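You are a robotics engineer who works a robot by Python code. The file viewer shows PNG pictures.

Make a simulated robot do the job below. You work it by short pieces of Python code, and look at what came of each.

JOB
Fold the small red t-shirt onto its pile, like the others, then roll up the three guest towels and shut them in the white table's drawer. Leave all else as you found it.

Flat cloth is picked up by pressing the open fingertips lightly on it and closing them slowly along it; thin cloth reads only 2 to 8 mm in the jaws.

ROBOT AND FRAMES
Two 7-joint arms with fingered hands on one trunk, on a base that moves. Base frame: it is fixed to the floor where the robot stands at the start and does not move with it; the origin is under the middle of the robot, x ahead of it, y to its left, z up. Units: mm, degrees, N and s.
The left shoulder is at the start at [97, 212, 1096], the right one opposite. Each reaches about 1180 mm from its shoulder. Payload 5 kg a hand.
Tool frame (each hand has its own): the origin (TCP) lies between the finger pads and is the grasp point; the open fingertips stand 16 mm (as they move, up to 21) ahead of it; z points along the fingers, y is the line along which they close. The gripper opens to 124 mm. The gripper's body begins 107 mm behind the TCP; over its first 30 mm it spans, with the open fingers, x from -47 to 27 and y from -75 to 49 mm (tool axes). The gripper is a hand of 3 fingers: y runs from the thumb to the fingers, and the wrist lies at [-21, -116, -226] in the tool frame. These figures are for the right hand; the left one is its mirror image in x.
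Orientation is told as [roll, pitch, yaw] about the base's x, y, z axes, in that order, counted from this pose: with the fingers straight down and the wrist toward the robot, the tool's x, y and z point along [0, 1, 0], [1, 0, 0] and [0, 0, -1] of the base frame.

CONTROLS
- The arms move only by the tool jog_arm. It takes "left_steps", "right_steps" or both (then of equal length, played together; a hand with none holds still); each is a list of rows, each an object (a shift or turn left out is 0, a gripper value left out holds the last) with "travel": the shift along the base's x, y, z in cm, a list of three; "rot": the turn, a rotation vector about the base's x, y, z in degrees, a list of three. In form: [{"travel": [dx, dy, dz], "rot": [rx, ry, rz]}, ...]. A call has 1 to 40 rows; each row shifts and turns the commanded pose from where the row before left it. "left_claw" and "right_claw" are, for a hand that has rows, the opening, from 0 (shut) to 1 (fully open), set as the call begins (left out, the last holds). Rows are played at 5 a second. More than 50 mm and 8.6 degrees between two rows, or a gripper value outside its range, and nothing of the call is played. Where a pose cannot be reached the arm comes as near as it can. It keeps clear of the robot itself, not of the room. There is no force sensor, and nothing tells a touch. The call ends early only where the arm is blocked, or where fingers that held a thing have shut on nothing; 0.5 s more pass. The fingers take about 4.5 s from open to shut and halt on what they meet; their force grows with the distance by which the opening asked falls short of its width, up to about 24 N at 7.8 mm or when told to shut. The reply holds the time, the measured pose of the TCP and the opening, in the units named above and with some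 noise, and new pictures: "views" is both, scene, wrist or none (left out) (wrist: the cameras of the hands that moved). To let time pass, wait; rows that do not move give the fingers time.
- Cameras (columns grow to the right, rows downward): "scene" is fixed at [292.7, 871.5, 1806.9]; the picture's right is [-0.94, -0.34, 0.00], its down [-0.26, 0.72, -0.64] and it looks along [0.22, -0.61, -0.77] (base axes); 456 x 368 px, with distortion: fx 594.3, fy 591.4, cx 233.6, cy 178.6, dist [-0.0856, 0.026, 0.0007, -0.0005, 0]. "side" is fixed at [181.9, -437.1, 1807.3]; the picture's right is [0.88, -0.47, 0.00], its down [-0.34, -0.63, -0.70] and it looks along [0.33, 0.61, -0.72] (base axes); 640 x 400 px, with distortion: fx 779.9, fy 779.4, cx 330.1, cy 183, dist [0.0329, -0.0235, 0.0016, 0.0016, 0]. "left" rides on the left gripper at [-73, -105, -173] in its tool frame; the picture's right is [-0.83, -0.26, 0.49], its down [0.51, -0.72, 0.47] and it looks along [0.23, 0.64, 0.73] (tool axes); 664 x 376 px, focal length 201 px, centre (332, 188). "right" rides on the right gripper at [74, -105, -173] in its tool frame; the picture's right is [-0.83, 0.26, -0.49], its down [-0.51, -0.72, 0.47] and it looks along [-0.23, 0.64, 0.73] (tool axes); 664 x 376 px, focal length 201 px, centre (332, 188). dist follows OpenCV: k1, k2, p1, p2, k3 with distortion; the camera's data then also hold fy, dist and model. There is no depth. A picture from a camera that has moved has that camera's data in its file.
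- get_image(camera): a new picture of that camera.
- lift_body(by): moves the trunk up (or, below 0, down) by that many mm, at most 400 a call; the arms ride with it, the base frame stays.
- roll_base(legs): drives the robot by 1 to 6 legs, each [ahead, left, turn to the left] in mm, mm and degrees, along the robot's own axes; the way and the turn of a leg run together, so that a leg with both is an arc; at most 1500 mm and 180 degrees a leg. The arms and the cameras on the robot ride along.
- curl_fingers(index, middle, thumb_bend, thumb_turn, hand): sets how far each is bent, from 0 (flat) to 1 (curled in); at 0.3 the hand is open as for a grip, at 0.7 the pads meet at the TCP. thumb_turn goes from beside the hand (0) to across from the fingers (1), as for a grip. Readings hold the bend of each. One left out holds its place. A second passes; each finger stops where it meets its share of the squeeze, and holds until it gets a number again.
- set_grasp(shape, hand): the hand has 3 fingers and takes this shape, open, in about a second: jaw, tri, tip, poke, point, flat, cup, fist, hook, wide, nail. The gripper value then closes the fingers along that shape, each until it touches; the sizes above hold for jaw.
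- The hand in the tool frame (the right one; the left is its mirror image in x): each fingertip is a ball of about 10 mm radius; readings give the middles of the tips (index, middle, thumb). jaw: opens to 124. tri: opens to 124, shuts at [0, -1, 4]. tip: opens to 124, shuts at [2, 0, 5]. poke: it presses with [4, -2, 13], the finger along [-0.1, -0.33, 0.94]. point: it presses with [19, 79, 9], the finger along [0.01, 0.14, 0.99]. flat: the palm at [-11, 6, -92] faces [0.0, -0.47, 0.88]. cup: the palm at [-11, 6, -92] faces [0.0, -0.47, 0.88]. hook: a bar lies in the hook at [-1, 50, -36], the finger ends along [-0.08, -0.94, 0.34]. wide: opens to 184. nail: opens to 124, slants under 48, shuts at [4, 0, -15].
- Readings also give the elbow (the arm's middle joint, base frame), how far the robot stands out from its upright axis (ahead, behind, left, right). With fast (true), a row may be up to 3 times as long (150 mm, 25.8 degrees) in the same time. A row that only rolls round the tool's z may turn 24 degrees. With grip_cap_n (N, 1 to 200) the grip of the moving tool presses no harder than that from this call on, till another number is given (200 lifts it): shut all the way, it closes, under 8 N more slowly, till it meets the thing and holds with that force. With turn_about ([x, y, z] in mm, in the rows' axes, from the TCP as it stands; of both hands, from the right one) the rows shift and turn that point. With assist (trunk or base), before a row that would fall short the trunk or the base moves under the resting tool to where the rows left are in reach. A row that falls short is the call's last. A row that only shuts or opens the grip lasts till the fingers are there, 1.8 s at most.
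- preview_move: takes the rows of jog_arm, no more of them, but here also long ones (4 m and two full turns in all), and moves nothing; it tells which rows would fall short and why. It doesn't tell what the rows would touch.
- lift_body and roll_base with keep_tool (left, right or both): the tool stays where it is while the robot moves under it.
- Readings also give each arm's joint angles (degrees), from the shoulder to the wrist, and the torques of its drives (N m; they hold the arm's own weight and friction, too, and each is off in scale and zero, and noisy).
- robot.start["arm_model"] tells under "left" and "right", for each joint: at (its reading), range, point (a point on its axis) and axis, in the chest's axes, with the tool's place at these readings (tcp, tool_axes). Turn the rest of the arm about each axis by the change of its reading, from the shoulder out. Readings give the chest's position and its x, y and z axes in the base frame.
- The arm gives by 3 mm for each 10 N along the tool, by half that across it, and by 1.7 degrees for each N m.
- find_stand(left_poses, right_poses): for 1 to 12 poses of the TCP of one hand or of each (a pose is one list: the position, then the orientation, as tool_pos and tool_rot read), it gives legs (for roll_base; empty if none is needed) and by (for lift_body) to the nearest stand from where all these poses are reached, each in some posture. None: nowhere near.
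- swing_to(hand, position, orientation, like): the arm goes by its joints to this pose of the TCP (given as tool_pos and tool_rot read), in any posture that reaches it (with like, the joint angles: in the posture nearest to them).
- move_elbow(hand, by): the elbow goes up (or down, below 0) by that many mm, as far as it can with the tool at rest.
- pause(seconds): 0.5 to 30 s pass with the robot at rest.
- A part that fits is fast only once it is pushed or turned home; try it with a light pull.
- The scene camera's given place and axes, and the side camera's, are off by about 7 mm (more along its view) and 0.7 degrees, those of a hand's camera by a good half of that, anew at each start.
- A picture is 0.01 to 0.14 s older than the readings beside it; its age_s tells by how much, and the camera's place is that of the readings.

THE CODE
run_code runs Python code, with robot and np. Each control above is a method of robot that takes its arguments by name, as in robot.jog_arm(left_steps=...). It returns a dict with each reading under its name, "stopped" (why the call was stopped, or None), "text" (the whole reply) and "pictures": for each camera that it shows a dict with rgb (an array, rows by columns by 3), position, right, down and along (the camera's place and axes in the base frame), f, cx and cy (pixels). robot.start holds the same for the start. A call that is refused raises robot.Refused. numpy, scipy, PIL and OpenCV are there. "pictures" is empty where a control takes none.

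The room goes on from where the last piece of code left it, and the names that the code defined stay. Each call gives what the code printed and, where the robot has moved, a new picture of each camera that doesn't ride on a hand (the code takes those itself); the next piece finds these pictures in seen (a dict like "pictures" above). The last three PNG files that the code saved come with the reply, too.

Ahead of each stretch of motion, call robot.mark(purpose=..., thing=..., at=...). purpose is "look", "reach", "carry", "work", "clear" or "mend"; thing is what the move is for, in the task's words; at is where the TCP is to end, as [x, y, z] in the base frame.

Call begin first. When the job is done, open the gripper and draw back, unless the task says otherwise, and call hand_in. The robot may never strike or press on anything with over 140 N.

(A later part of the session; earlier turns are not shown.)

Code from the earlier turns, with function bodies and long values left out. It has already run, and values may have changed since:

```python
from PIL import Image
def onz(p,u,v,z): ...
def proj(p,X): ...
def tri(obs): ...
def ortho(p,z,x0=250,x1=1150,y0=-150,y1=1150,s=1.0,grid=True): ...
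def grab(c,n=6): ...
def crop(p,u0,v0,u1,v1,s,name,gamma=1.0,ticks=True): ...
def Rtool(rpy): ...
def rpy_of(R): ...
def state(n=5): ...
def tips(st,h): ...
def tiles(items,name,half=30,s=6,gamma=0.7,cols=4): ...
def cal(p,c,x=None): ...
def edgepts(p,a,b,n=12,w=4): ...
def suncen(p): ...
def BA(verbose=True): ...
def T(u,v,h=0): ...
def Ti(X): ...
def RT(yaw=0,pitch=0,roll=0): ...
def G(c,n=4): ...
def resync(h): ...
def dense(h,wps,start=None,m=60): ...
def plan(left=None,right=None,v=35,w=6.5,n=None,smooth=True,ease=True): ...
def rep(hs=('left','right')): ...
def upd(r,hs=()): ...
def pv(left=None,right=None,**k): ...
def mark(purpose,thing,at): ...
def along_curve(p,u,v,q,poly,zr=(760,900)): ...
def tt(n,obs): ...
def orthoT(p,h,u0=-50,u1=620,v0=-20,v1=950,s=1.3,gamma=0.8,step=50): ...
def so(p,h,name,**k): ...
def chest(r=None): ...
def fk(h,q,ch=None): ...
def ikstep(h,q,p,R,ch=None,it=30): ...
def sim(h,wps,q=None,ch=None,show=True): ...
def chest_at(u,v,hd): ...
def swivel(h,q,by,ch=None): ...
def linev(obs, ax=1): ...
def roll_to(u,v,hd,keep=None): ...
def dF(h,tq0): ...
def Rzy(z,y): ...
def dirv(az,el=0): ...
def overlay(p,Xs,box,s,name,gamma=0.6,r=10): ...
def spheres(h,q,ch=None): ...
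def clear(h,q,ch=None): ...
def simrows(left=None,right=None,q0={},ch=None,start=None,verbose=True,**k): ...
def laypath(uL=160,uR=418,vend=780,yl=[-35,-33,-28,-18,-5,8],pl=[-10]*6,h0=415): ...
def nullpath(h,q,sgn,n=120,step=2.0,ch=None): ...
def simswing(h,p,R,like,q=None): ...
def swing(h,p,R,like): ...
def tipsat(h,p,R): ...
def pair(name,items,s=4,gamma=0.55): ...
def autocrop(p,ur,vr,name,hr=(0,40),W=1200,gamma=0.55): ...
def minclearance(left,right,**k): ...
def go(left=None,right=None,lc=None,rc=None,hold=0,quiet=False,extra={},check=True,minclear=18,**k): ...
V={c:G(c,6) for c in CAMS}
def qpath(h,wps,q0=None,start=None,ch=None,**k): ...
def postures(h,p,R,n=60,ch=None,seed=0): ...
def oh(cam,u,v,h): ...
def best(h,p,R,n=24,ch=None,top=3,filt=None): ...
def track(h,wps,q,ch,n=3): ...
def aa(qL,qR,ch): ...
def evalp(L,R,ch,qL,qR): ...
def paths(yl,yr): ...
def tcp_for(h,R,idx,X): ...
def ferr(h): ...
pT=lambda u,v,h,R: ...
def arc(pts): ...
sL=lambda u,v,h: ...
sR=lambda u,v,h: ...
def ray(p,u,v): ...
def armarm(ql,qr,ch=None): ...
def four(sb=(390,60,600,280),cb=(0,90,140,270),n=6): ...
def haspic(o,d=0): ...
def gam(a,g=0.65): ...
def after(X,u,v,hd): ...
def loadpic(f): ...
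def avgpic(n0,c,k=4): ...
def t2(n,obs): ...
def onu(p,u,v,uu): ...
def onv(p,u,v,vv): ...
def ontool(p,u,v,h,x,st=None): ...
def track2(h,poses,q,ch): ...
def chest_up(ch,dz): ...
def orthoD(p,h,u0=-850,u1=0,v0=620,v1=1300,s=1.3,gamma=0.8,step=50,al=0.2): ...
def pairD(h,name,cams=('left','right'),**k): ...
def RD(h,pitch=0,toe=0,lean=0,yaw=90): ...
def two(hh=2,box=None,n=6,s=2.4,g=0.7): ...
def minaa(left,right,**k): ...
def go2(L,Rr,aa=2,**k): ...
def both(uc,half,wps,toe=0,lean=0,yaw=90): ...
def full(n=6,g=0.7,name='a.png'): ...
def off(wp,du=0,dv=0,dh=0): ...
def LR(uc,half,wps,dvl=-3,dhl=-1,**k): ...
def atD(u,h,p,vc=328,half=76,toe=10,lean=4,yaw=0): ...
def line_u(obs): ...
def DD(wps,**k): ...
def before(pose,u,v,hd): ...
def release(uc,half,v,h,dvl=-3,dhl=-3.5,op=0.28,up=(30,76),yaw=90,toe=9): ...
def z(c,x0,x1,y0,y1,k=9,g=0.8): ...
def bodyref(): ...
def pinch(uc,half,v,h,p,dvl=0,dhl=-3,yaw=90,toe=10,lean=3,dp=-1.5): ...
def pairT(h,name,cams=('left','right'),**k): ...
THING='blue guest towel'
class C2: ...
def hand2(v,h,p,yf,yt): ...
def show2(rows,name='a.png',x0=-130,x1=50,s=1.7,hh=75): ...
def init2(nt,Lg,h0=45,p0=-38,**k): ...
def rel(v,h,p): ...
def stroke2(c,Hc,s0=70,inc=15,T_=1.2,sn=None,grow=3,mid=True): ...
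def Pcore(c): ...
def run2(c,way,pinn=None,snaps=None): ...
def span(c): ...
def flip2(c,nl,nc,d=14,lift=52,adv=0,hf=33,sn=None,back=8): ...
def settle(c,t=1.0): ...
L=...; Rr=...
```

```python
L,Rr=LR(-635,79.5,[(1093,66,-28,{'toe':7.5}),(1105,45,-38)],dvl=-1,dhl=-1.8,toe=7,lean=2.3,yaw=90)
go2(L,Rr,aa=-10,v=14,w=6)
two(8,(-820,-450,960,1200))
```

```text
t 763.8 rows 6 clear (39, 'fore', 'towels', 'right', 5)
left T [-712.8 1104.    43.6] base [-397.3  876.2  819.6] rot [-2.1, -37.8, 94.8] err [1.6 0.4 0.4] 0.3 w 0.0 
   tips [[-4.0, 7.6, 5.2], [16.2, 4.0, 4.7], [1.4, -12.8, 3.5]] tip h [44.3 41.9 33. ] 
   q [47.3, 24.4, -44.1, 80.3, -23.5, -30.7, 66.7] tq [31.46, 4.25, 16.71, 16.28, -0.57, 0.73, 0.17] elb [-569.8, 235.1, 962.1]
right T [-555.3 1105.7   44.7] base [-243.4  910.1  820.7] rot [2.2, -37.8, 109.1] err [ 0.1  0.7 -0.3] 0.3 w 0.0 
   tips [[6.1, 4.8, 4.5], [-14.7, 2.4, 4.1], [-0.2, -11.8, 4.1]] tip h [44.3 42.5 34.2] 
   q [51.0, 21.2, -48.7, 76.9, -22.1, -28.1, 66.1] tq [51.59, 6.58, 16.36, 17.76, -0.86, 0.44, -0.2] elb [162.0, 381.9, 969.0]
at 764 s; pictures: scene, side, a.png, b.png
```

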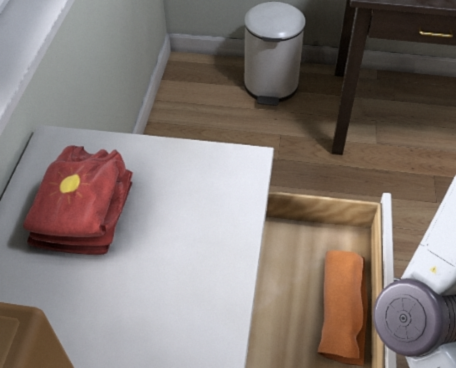

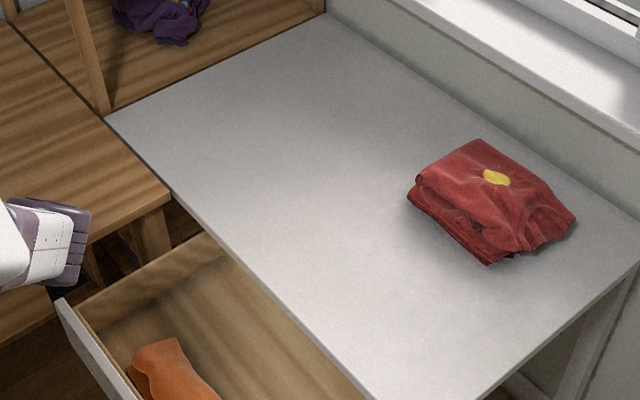

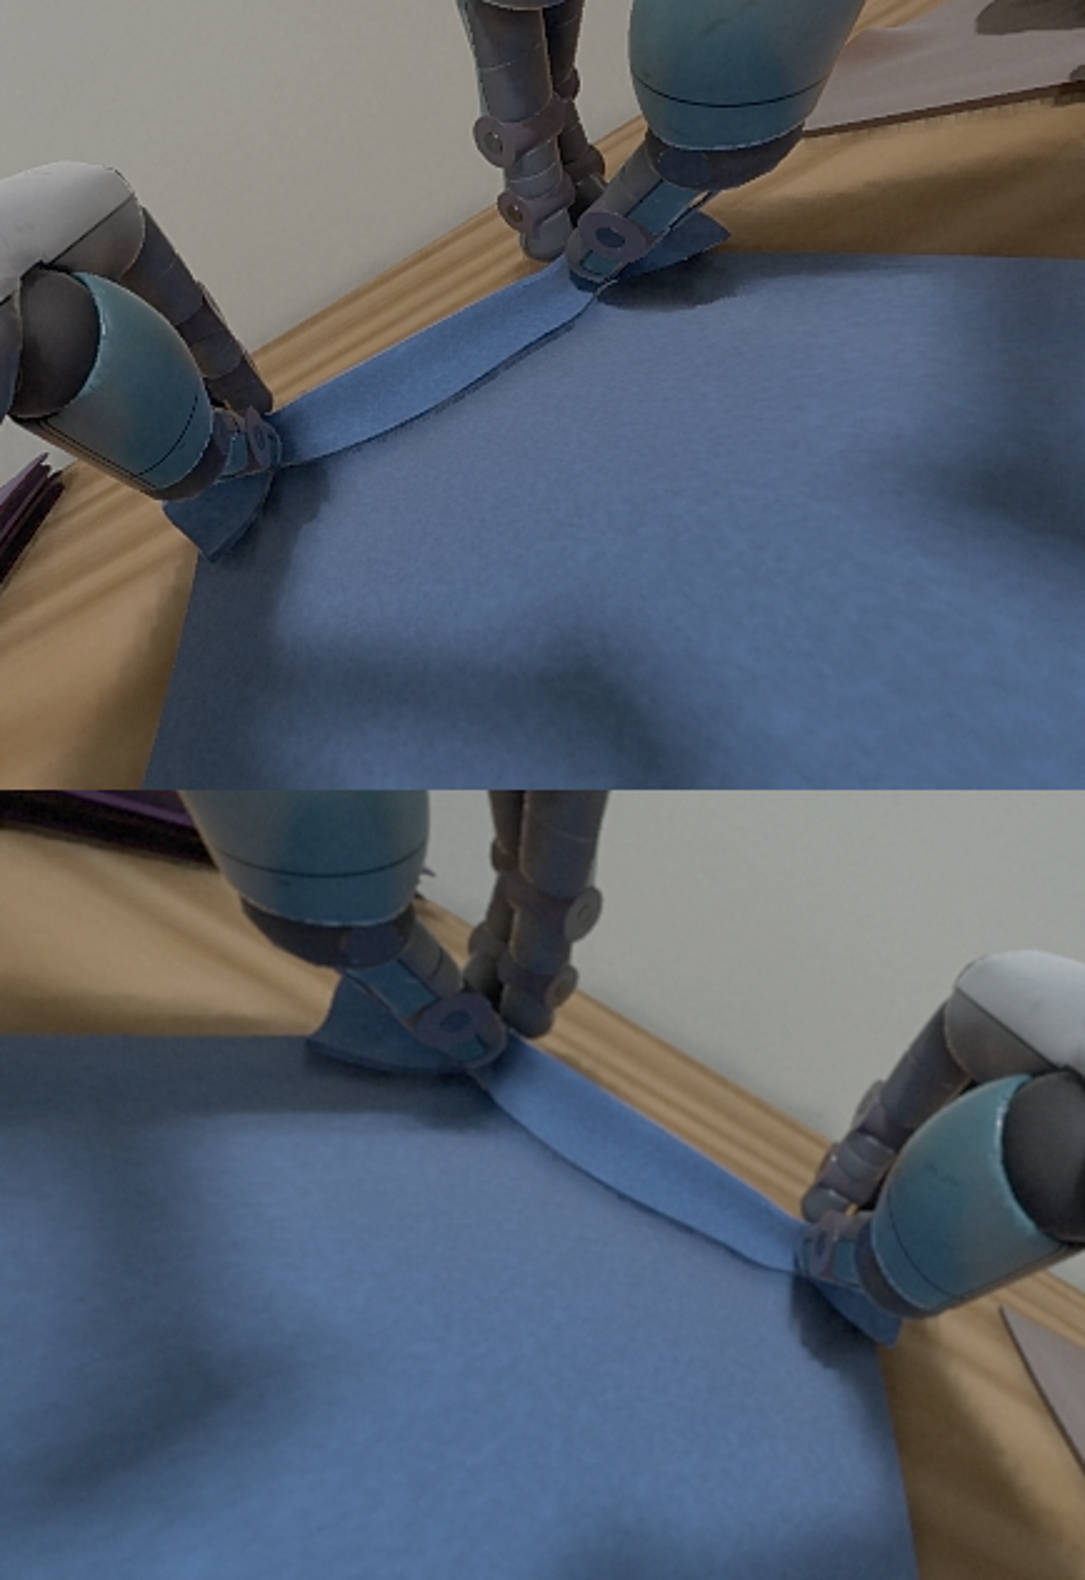

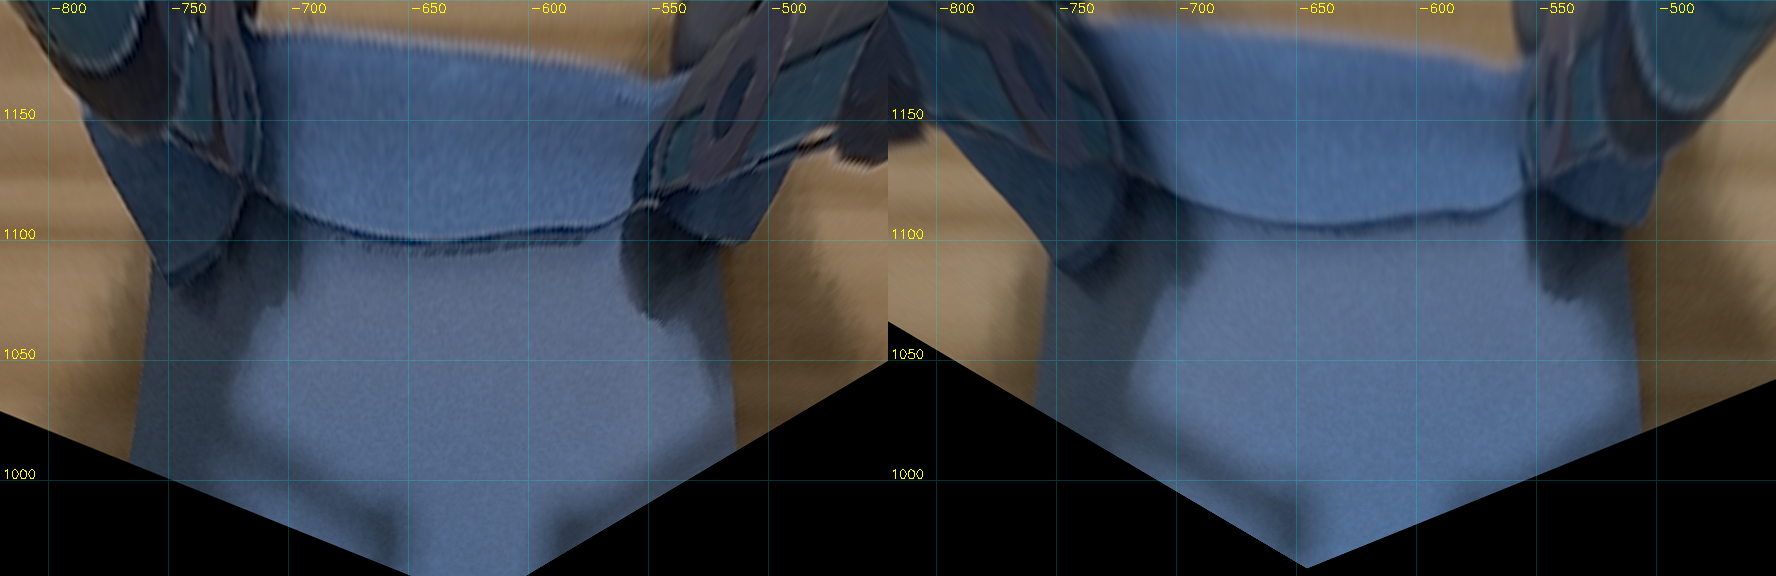

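```python
L,Rr=LR(-635,79.5,[(1091,37.5,-33),(1075,33.5,-30)],dvl=-1,dhl=-1.8,toe=7,lean=2.3,yaw=90)
go2(L,Rr,aa=-10,v=8,w=5)
two(8,(-820,-450,960,1200))
```

```text
t 765.4 rows 6 clear (41, 'fore', 'towels', 'right', 0)
left T [-712.7 1073.8   32. ] base [-391.   846.6  808. ] rot [-2.2, -29.8, 94.9] err [1.8 0.2 0.3] 0.2 w 0.0 
   tips [[-4.0, 7.6, 5.2], [15.9, 2.6, 4.5], [1.4, -12.8, 3.5]] tip h [31.4 28.9 22.6] 
   q [49.3, 28.0, -49.0, 84.7, -10.1, -38.2, 61.0] tq [31.24, 6.58, 18.06, 14.38, -0.58, 0.59, 0.03] elb [-596.0, 236.0, 978.0]
right T [-555.3 1075.    33.1] base [-237.2  880.1  809.1] rot [2.2, -30.0, 108.8] err [ 0.1  0.  -0.4] 0.1 w 0.0 
   tips [[6.1, 4.8, 4.5], [-14.7, 2.4, 4.1], [-0.2, -11.8, 4.1]] tip h [31.8 30.3 23.6] 
   q [53.7, 25.1, -55.0, 81.6, -9.3, -36.3, 61.8] tq [49.51, 10.15, 16.03, 13.89, -0.61, 0.34, -0.38] elb [188.9, 394.9, 989.1]
at 765 s; pictures: scene, side, a.png, b.png
```

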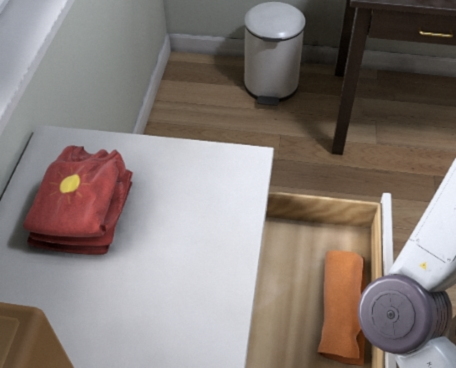

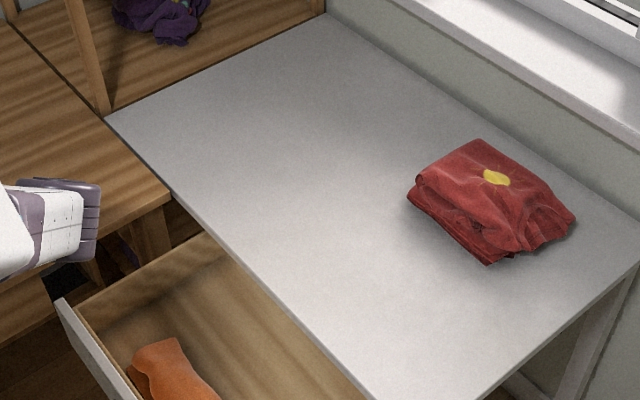

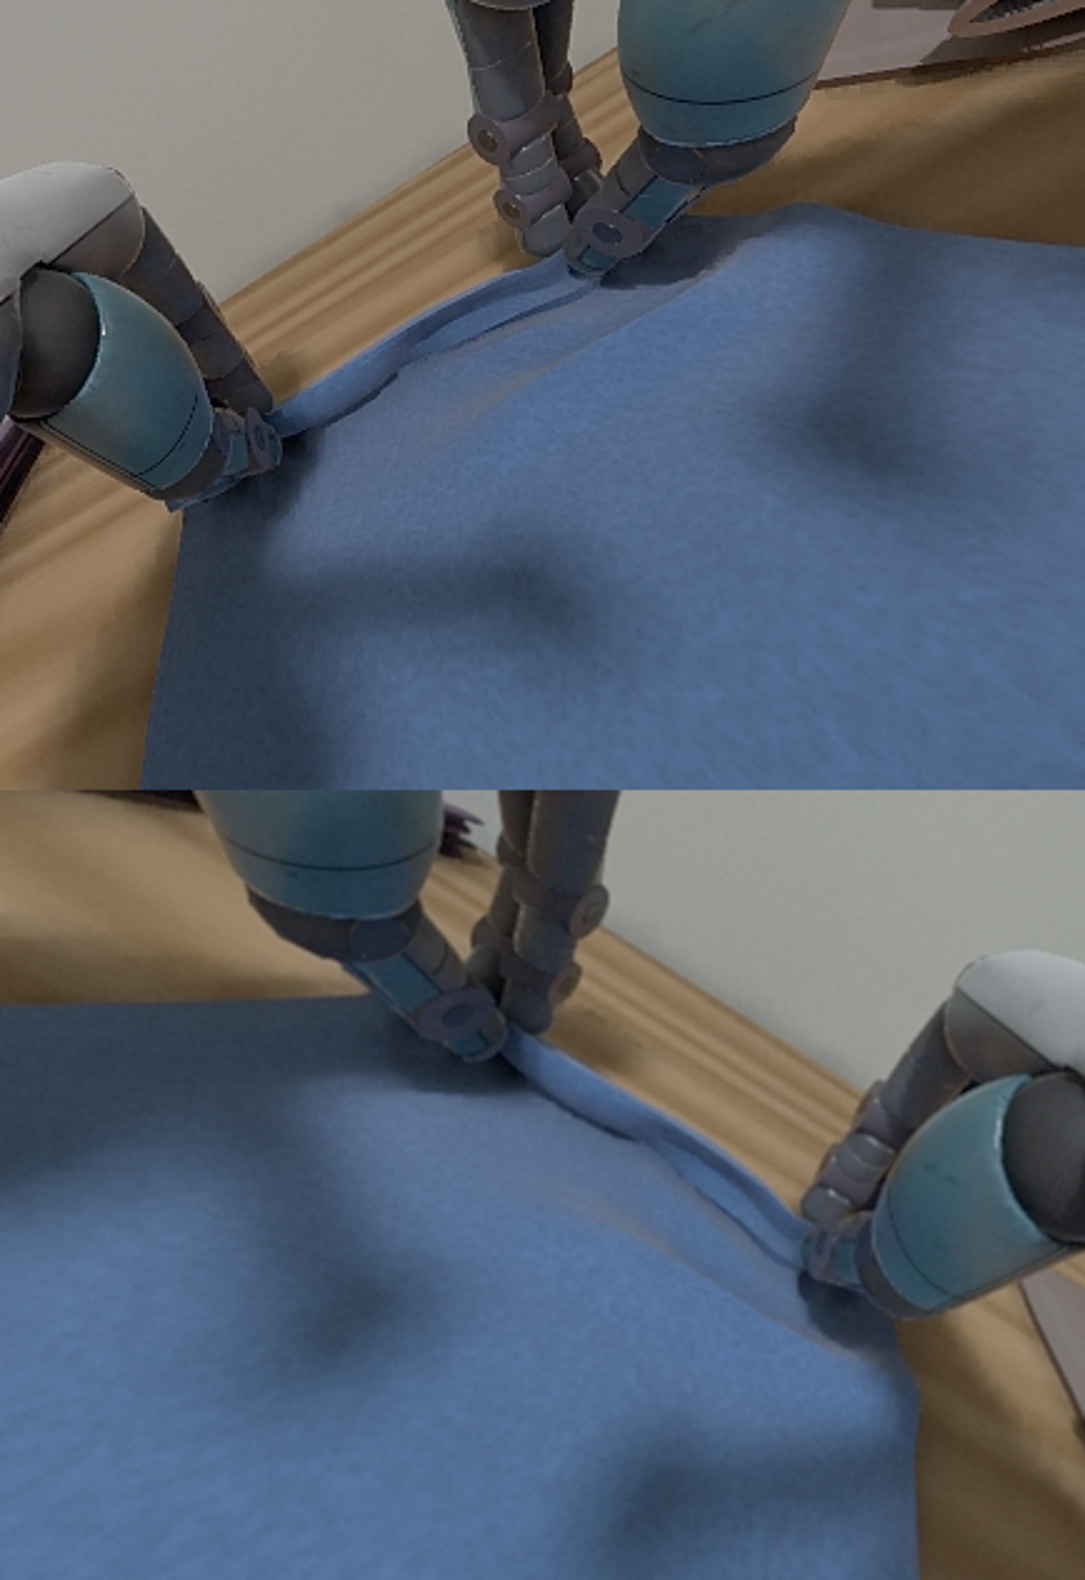

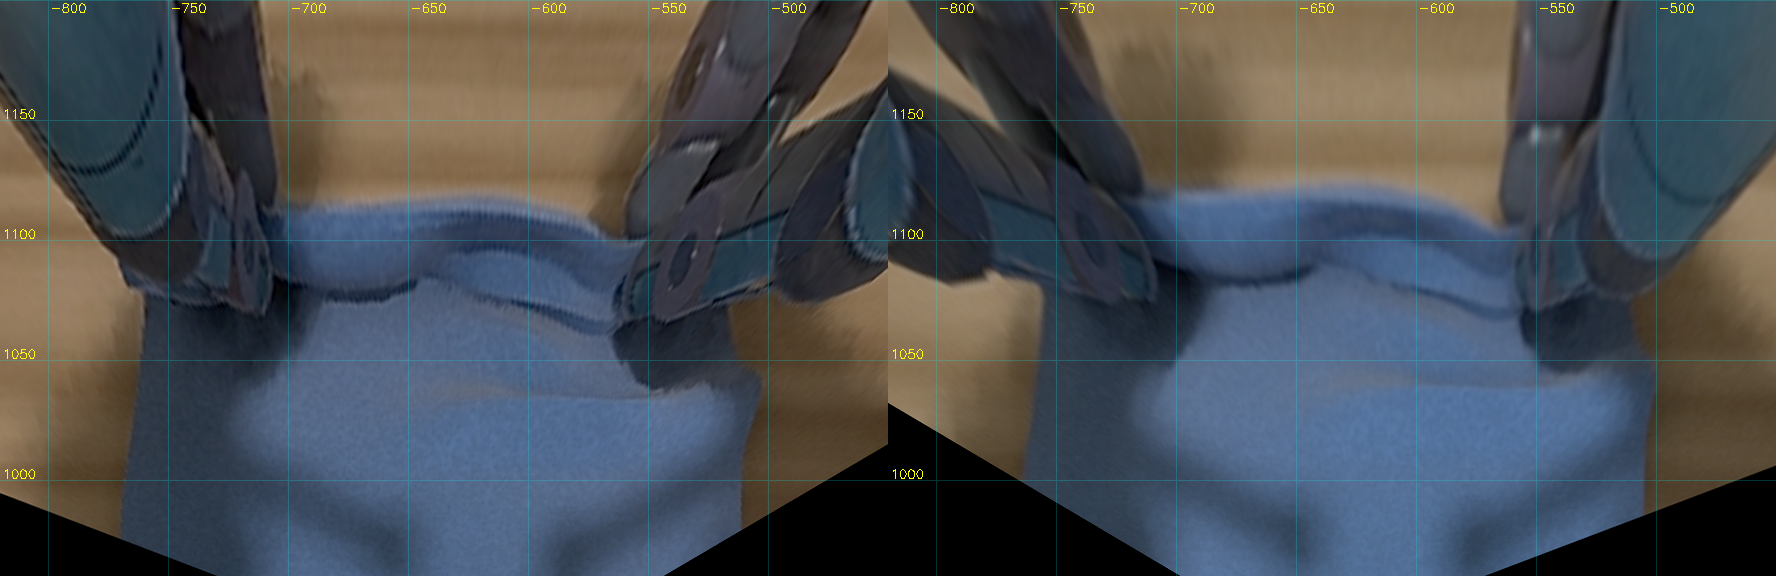

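```python
L,Rr=LR(-635,79.5,[(1082,43,-34),(1104,48,-38)],dvl=-1,dhl=-1.8,toe=7,lean=2.3,yaw=90)
mark('mend',THING,Rr[-1][0])
go2(L,Rr,aa=-10,v=10,w=5,quiet=True)
L,Rr=LR(-635,79.5,[(1090,48,-40),(1076,45,-40)],dvl=-1,dhl=-1.8,toe=7,lean=2.3,yaw=90)
mark('work',THING,Rr[-1][0])
go2(L,Rr,aa=-10,v=9,w=5)
two(8,(-820,-450,960,1200))
```

```text
t 768.8 rows 5 clear (27, 'fore', 'towels', 'right', 4)
left T [-712.8 1075.4   44.3] base [-391.4  848.2  820.3] rot [-2.5, -39.8, 95.0] err [1.6 0.8 1.1] 0.3 w 0.0 
   tips [[-4.0, 7.6, 5.2], [15.9, 2.6, 4.5], [1.4, -12.8, 3.5]] tip h [45.3 42.  33.4] 
   q [42.9, 25.1, -41.9, 84.9, -28.1, -30.8, 68.6] tq [29.45, 4.58, 15.25, 16.38, -0.45, 0.55, 0.09] elb [-571.2, 205.0, 946.9]
right T [-555.3 1076.1   44.5] base [-237.4  881.2  820.5] rot [2.4, -39.8, 108.9] err [ 0.2  0.2 -0.5] 0.2 w 0.0 
   tips [[6.1, 4.8, 4.5], [-14.7, 2.4, 4.1], [-0.2, -11.8, 4.1]] tip h [44.3 42.4 33.8] 
   q [46.8, 22.4, -47.1, 81.8, -27.4, -28.9, 68.9] tq [48.74, 8.39, 15.7, 17.77, -0.87, 0.32, -0.26] elb [177.0, 356.0, 953.9]
at 769 s; pictures: scene, side, a.png, b.png
```

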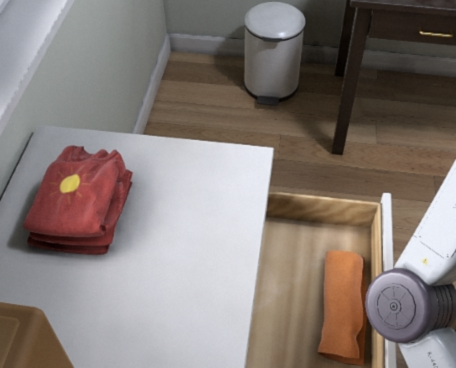

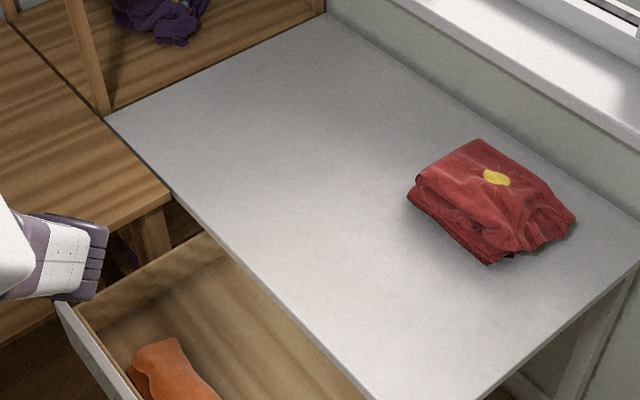

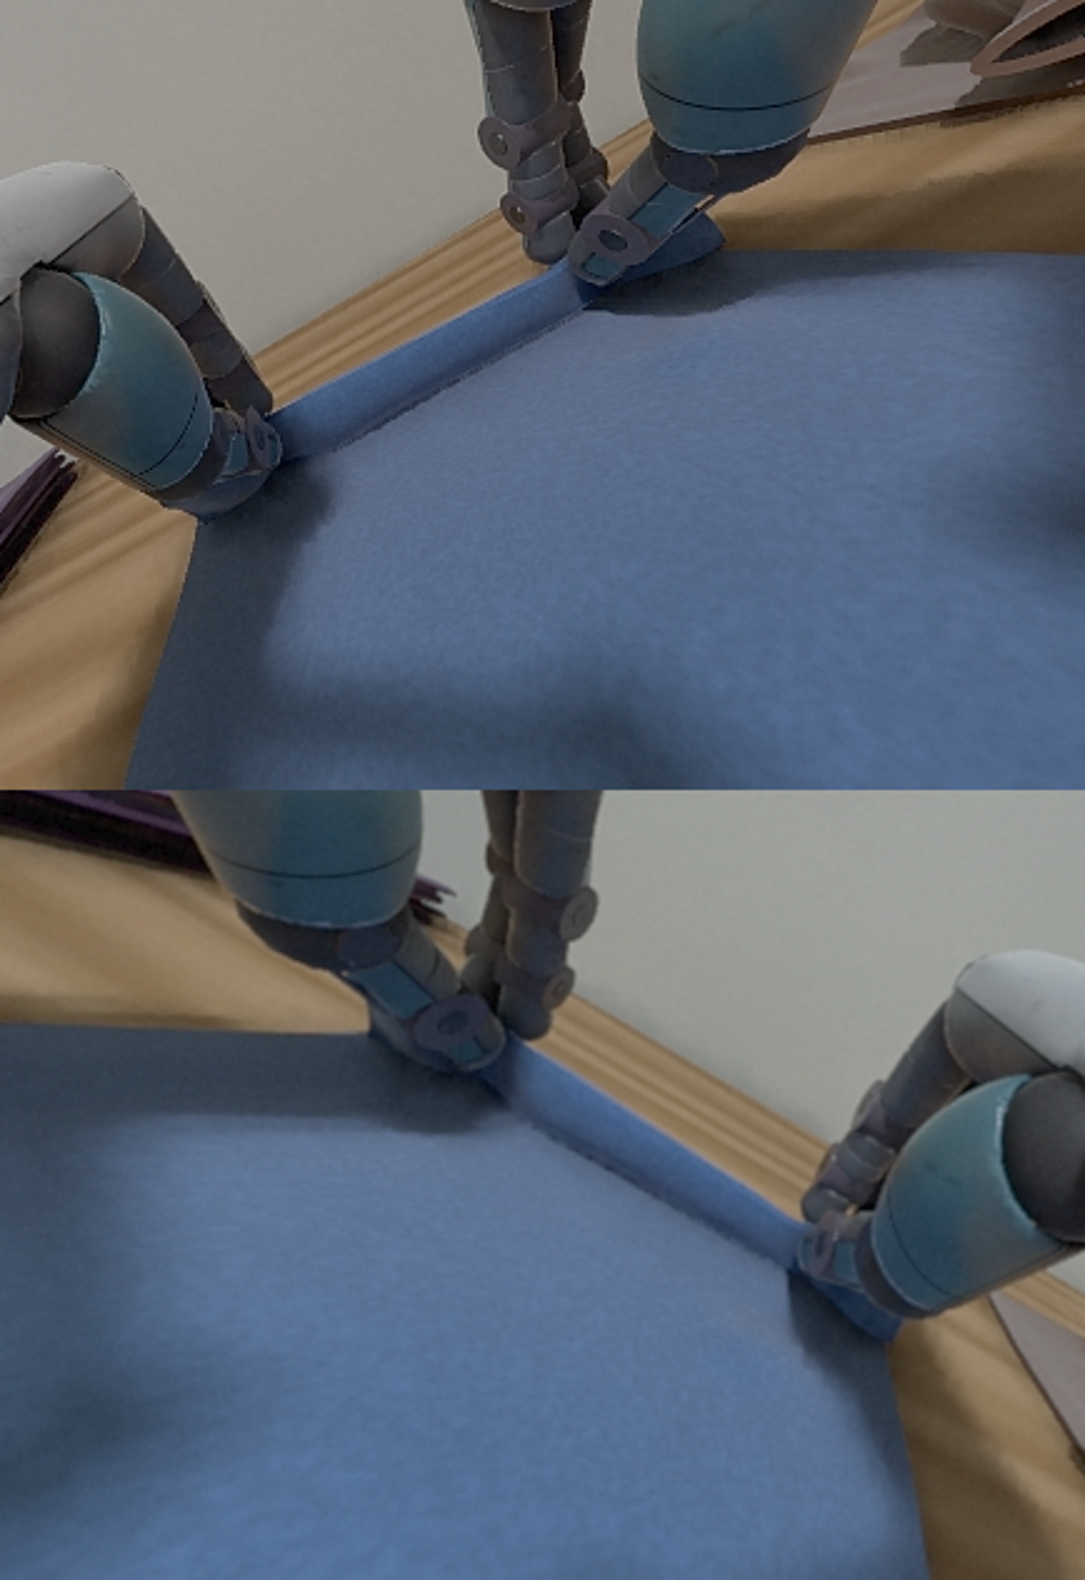

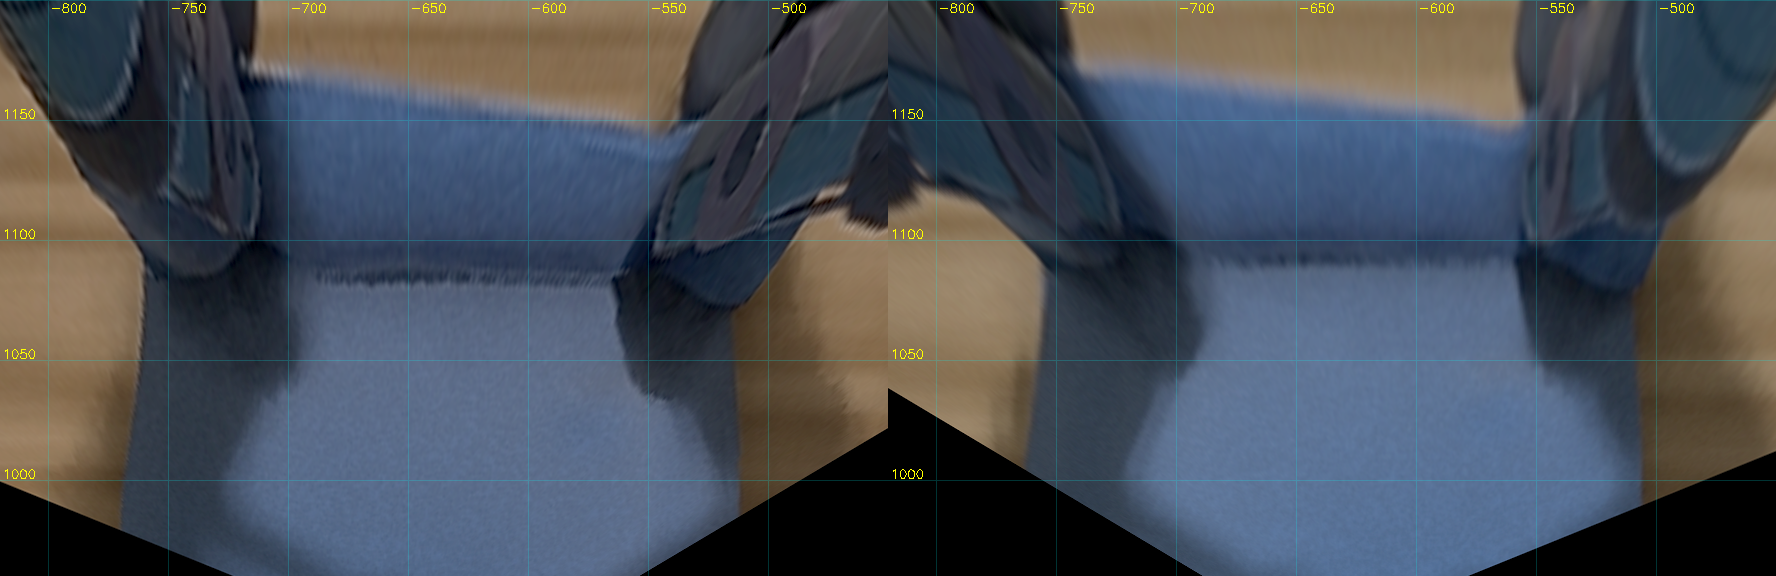

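```python
L,Rr=LR(-635,79.5,[(1052,44,-40),(1043,38,-36)],dvl=-1,dhl=-2.2,toe=7,lean=2.3,yaw=90)
go2(L,Rr,aa=-10,v=9,w=5,minclear=12)
two(9,(-820,-450,930,1170))
```

```text
t 770.6 rows 6 clear (26, 'fore', 'towels', 'right', 2)
left T [-713.1 1042.5   36.6] base [-384.9  815.9  812.6] rot [-2.3, -35.9, 94.9] err [1.3 0.8 0.8] 0.1 w 0.0 
   tips [[-4.0, 7.6, 5.2], [15.9, 2.6, 4.5], [1.4, -12.8, 3.5]] tip h [37.  34.  26.2] 
   q [42.1, 28.0, -44.5, 90.0, -22.3, -36.0, 66.1] tq [28.02, 5.61, 16.2, 16.23, -0.49, 0.45, 0.04] elb [-591.1, 191.0, 951.0]
right T [-555.5 1043.    37.4] base [-230.8  848.7  813.4] rot [2.4, -35.9, 108.9] err [-0.  -0.  -0.6] 0.2 w 0.0 
   tips [[6.1, 4.8, 4.5], [-14.7, 2.4, 4.1], [-0.2, -11.8, 4.1]] tip h [36.8 35.  27.2] 
   q [46.1, 25.4, -49.5, 87.1, -20.7, -34.1, 65.5] tq [46.19, 9.07, 15.82, 16.62, -0.74, 0.57, -0.22] elb [200.0, 350.1, 957.2]
at 771 s; pictures: scene, side, a.png, b.png
```

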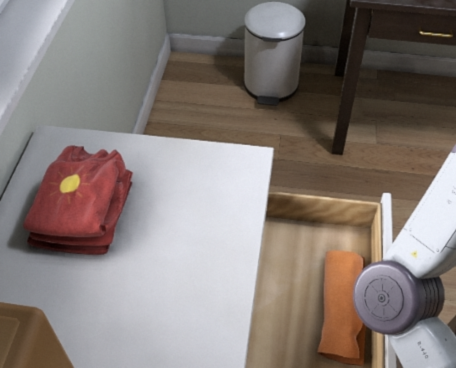

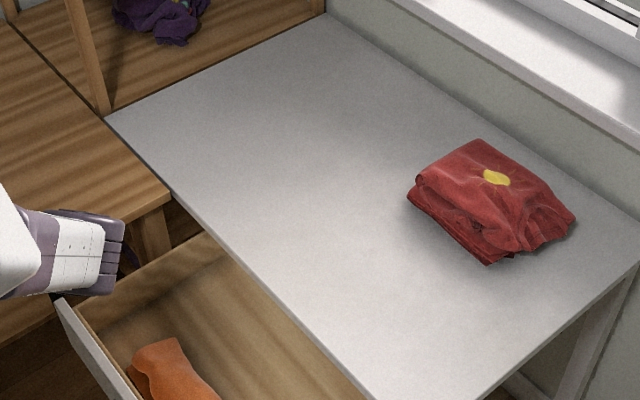

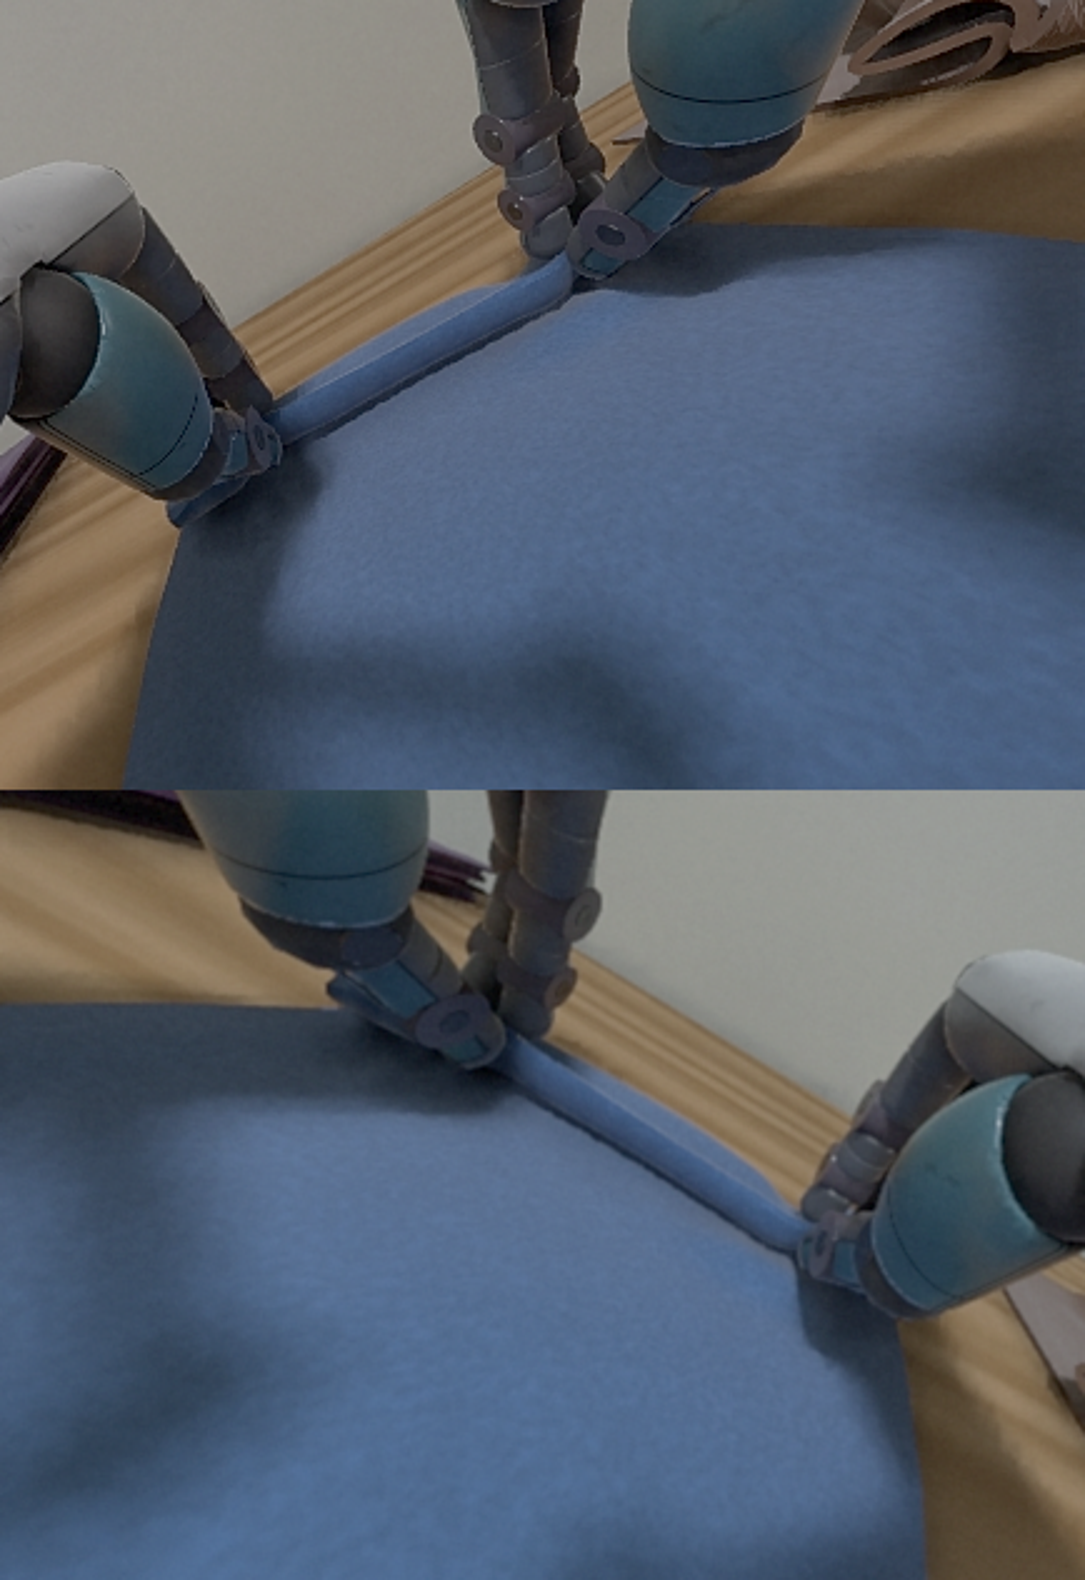

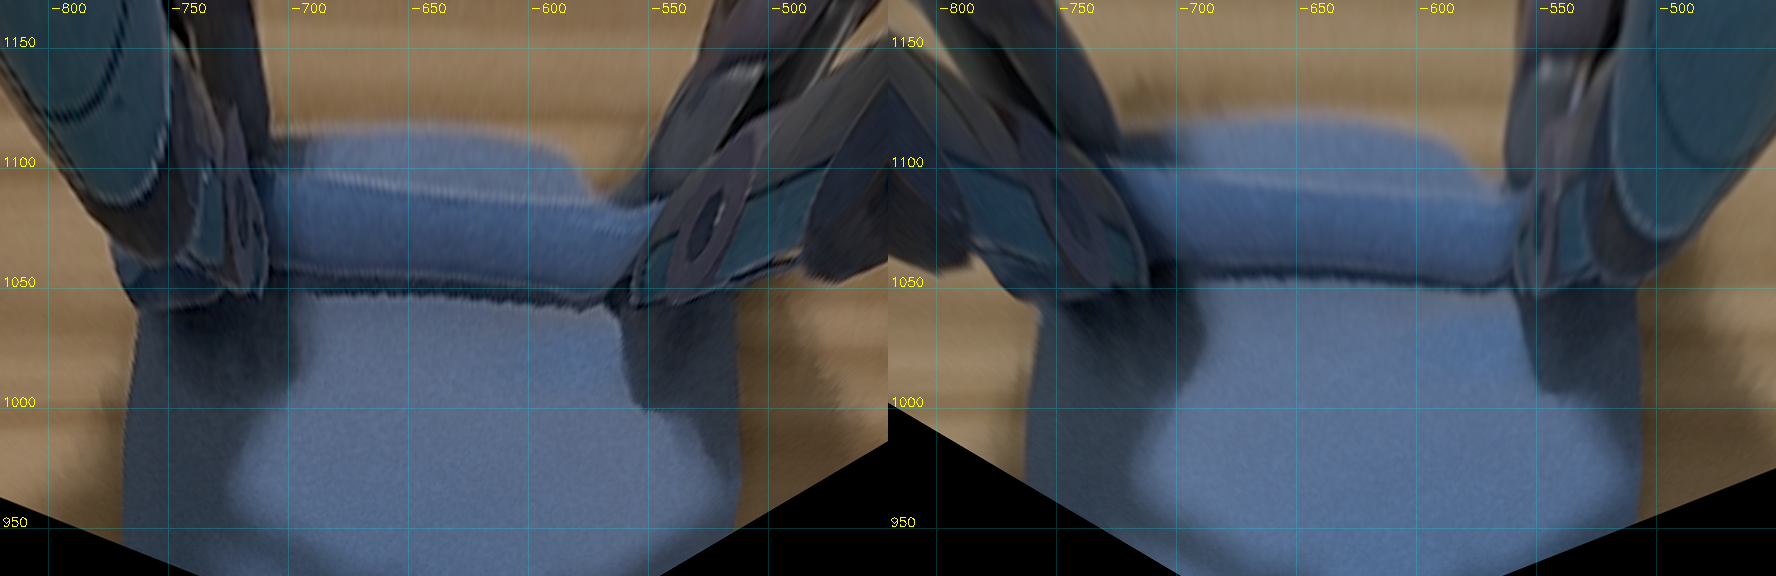

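```python
v=1039
wps=[(v-1,35,-32),(v-6,34,-24),(v-12,34,-16),(v-17,34,-9),(v-22,34,-4),(v-26,34,-1),(v-28,34.5,0)]
L,Rr=LR(-635,79.5,wps,dvl=0,dhl=-2.2,toe=8,lean=3,yaw=90)
go2(L,Rr,aa=-10,n=7,ease=False,lc=0.27,rc=0.27,v=9,w=8,minclear=12)
two(12,(-820,-450,930,1170))
```

```text
t 772.5 rows 7 clear (50, 'fore', 'towels', 'right', 0)
left T [-712.6 1011.4   33.4] base [-378.1  785.6  809.4] rot [-2.9, -0.2, 93.8] err [1.7 0.8 1.1] 0.2 w 33.8 
   tips [[-7.3, 27.0, 5.5], [16.3, 27.4, 4.6], [0.0, -28.4, 5.0]] tip h [28.4 28.1 28.3] 
   q [60.4, 31.3, -56.6, 87.1, 29.1, -61.7, 44.2] tq [33.47, 4.42, 19.92, 12.17, -0.26, 1.02, 0.04] elb [-627.1, 285.2, 1040.1]
right T [-555.4 1011.1   34.1] base [-224.1  817.5  810.1] rot [3.0, -0.1, 109.7] err [ 0.1  0.1 -0.4] 0.2 w 32.9 
   tips [[9.0, 25.6, 5.2], [-16.6, 25.8, 5.6], [-0.2, -27.2, 4.2]] tip h [29.4 27.7 29.8] 
   q [64.9, 27.7, -62.6, 83.9, 31.3, -59.8, 43.8] tq [56.1, 6.84, 20.03, 13.66, -0.41, 0.78, -0.35] elb [198.0, 451.0, 1053.1]
at 773 s; pictures: scene, side, a.png, b.png
```

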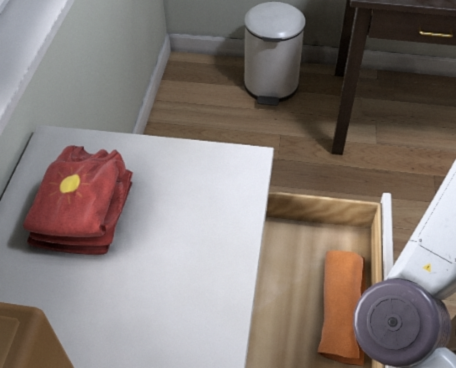

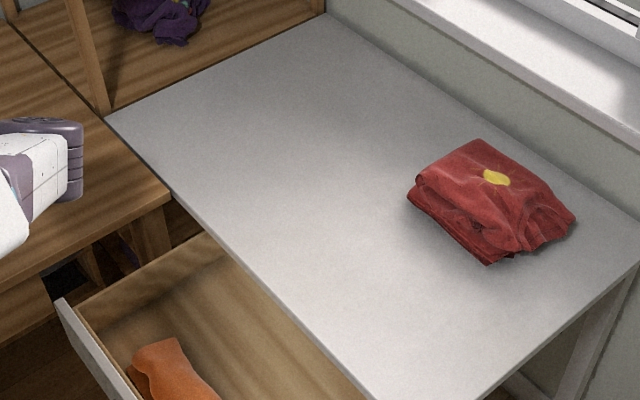

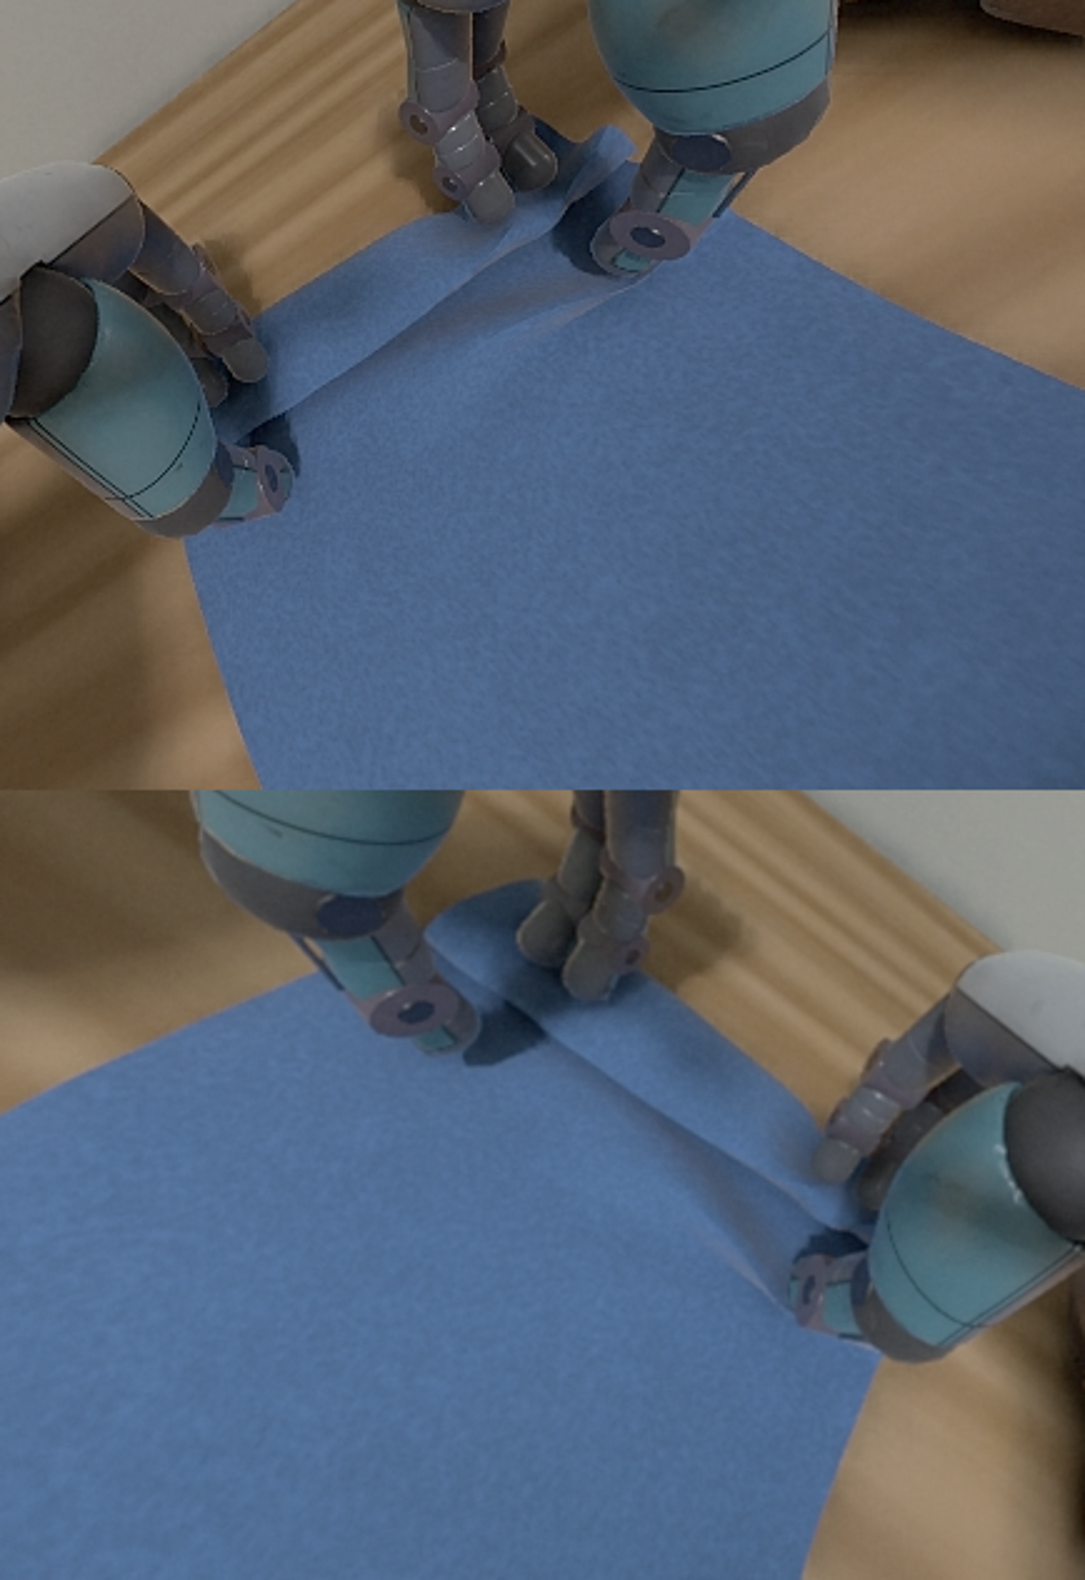

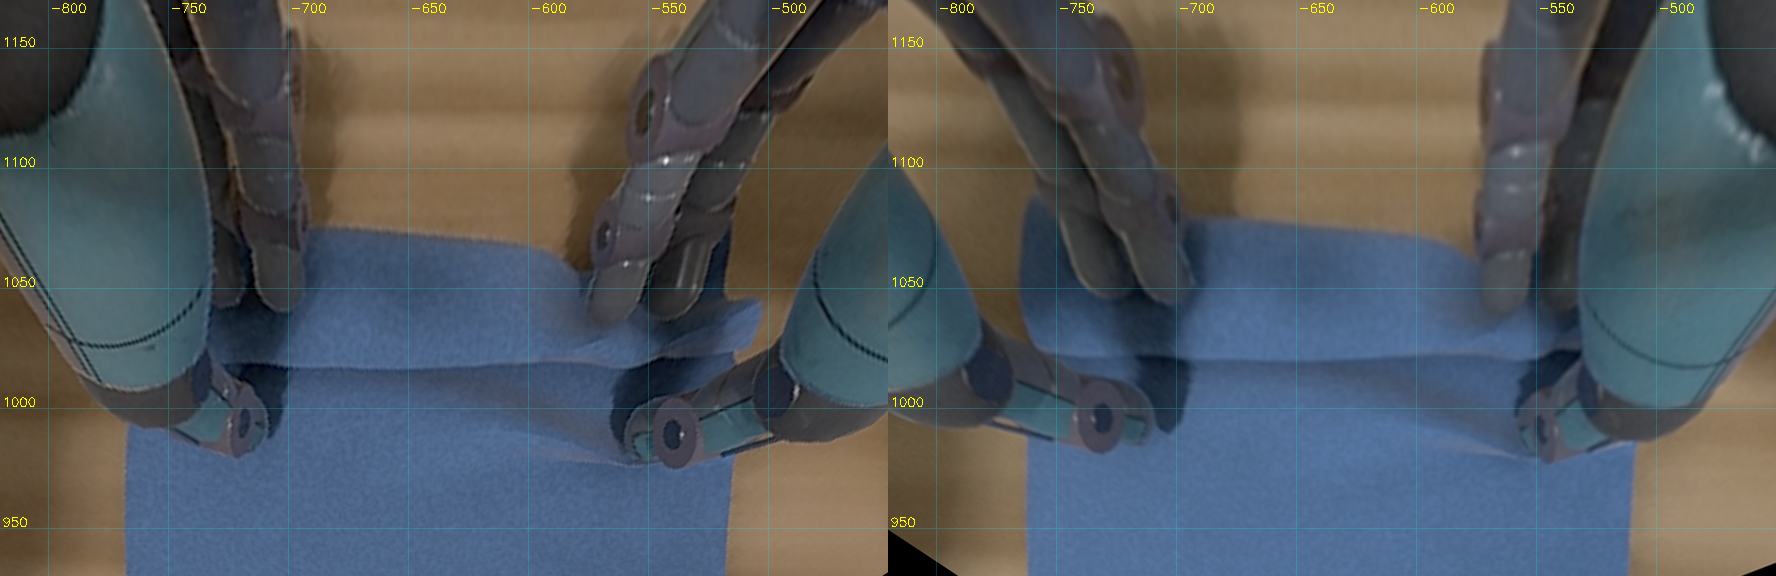

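```python
L,Rr=LR(-636,79,[(1011,45,1),(1014,57,3),(1040,70,6)],dvl=1,dhl=-2.5,toe=9,lean=3,yaw=89)
mark('reach',THING,Rr[-1][0])
go2(L,Rr,aa=-10,v=9,w=8,minclear=12)
two(14,(-820,-450,930,1170))
```

```text
t 774.5 rows 8 clear (88, 'hand', 'desk', 'left', 0)
left T [-713.5 1042.4   69.2] base [-385.3  815.7  845.2] rot [-3.2, 5.9, 91.7] err [1.5 0.3 1.7] 0.3 w 33.8 
   tips [[-7.3, 27.0, 5.5], [16.3, 27.4, 4.6], [0.0, -28.4, 5.0]] tip h [61.4 60.9 67.2] 
   q [66.6, 28.6, -55.9, 80.0, 39.1, -66.5, 35.6] tq [37.07, 3.12, 19.99, 11.37, -0.13, 1.11, 0.04] elb [-613.0, 324.8, 1068.0]
right T [-556.8 1038.6   70.1] base [-231.2  844.2  846.1] rot [3.1, 6.0, 109.7] err [0.2 0.1 0.1] 0.2 w 32.9 
   tips [[9.0, 25.6, 5.2], [-16.6, 25.8, 5.6], [-0.2, -27.2, 4.2]] tip h [62.7 60.9 68.8] 
   q [70.9, 24.7, -62.5, 77.4, 40.3, -65.2, 38.1] tq [61.26, 5.72, 19.21, 11.96, -0.53, 1.02, -0.27] elb [169.1, 482.0, 1083.9]
at 775 s; pictures: scene, side, a.png, b.png
```

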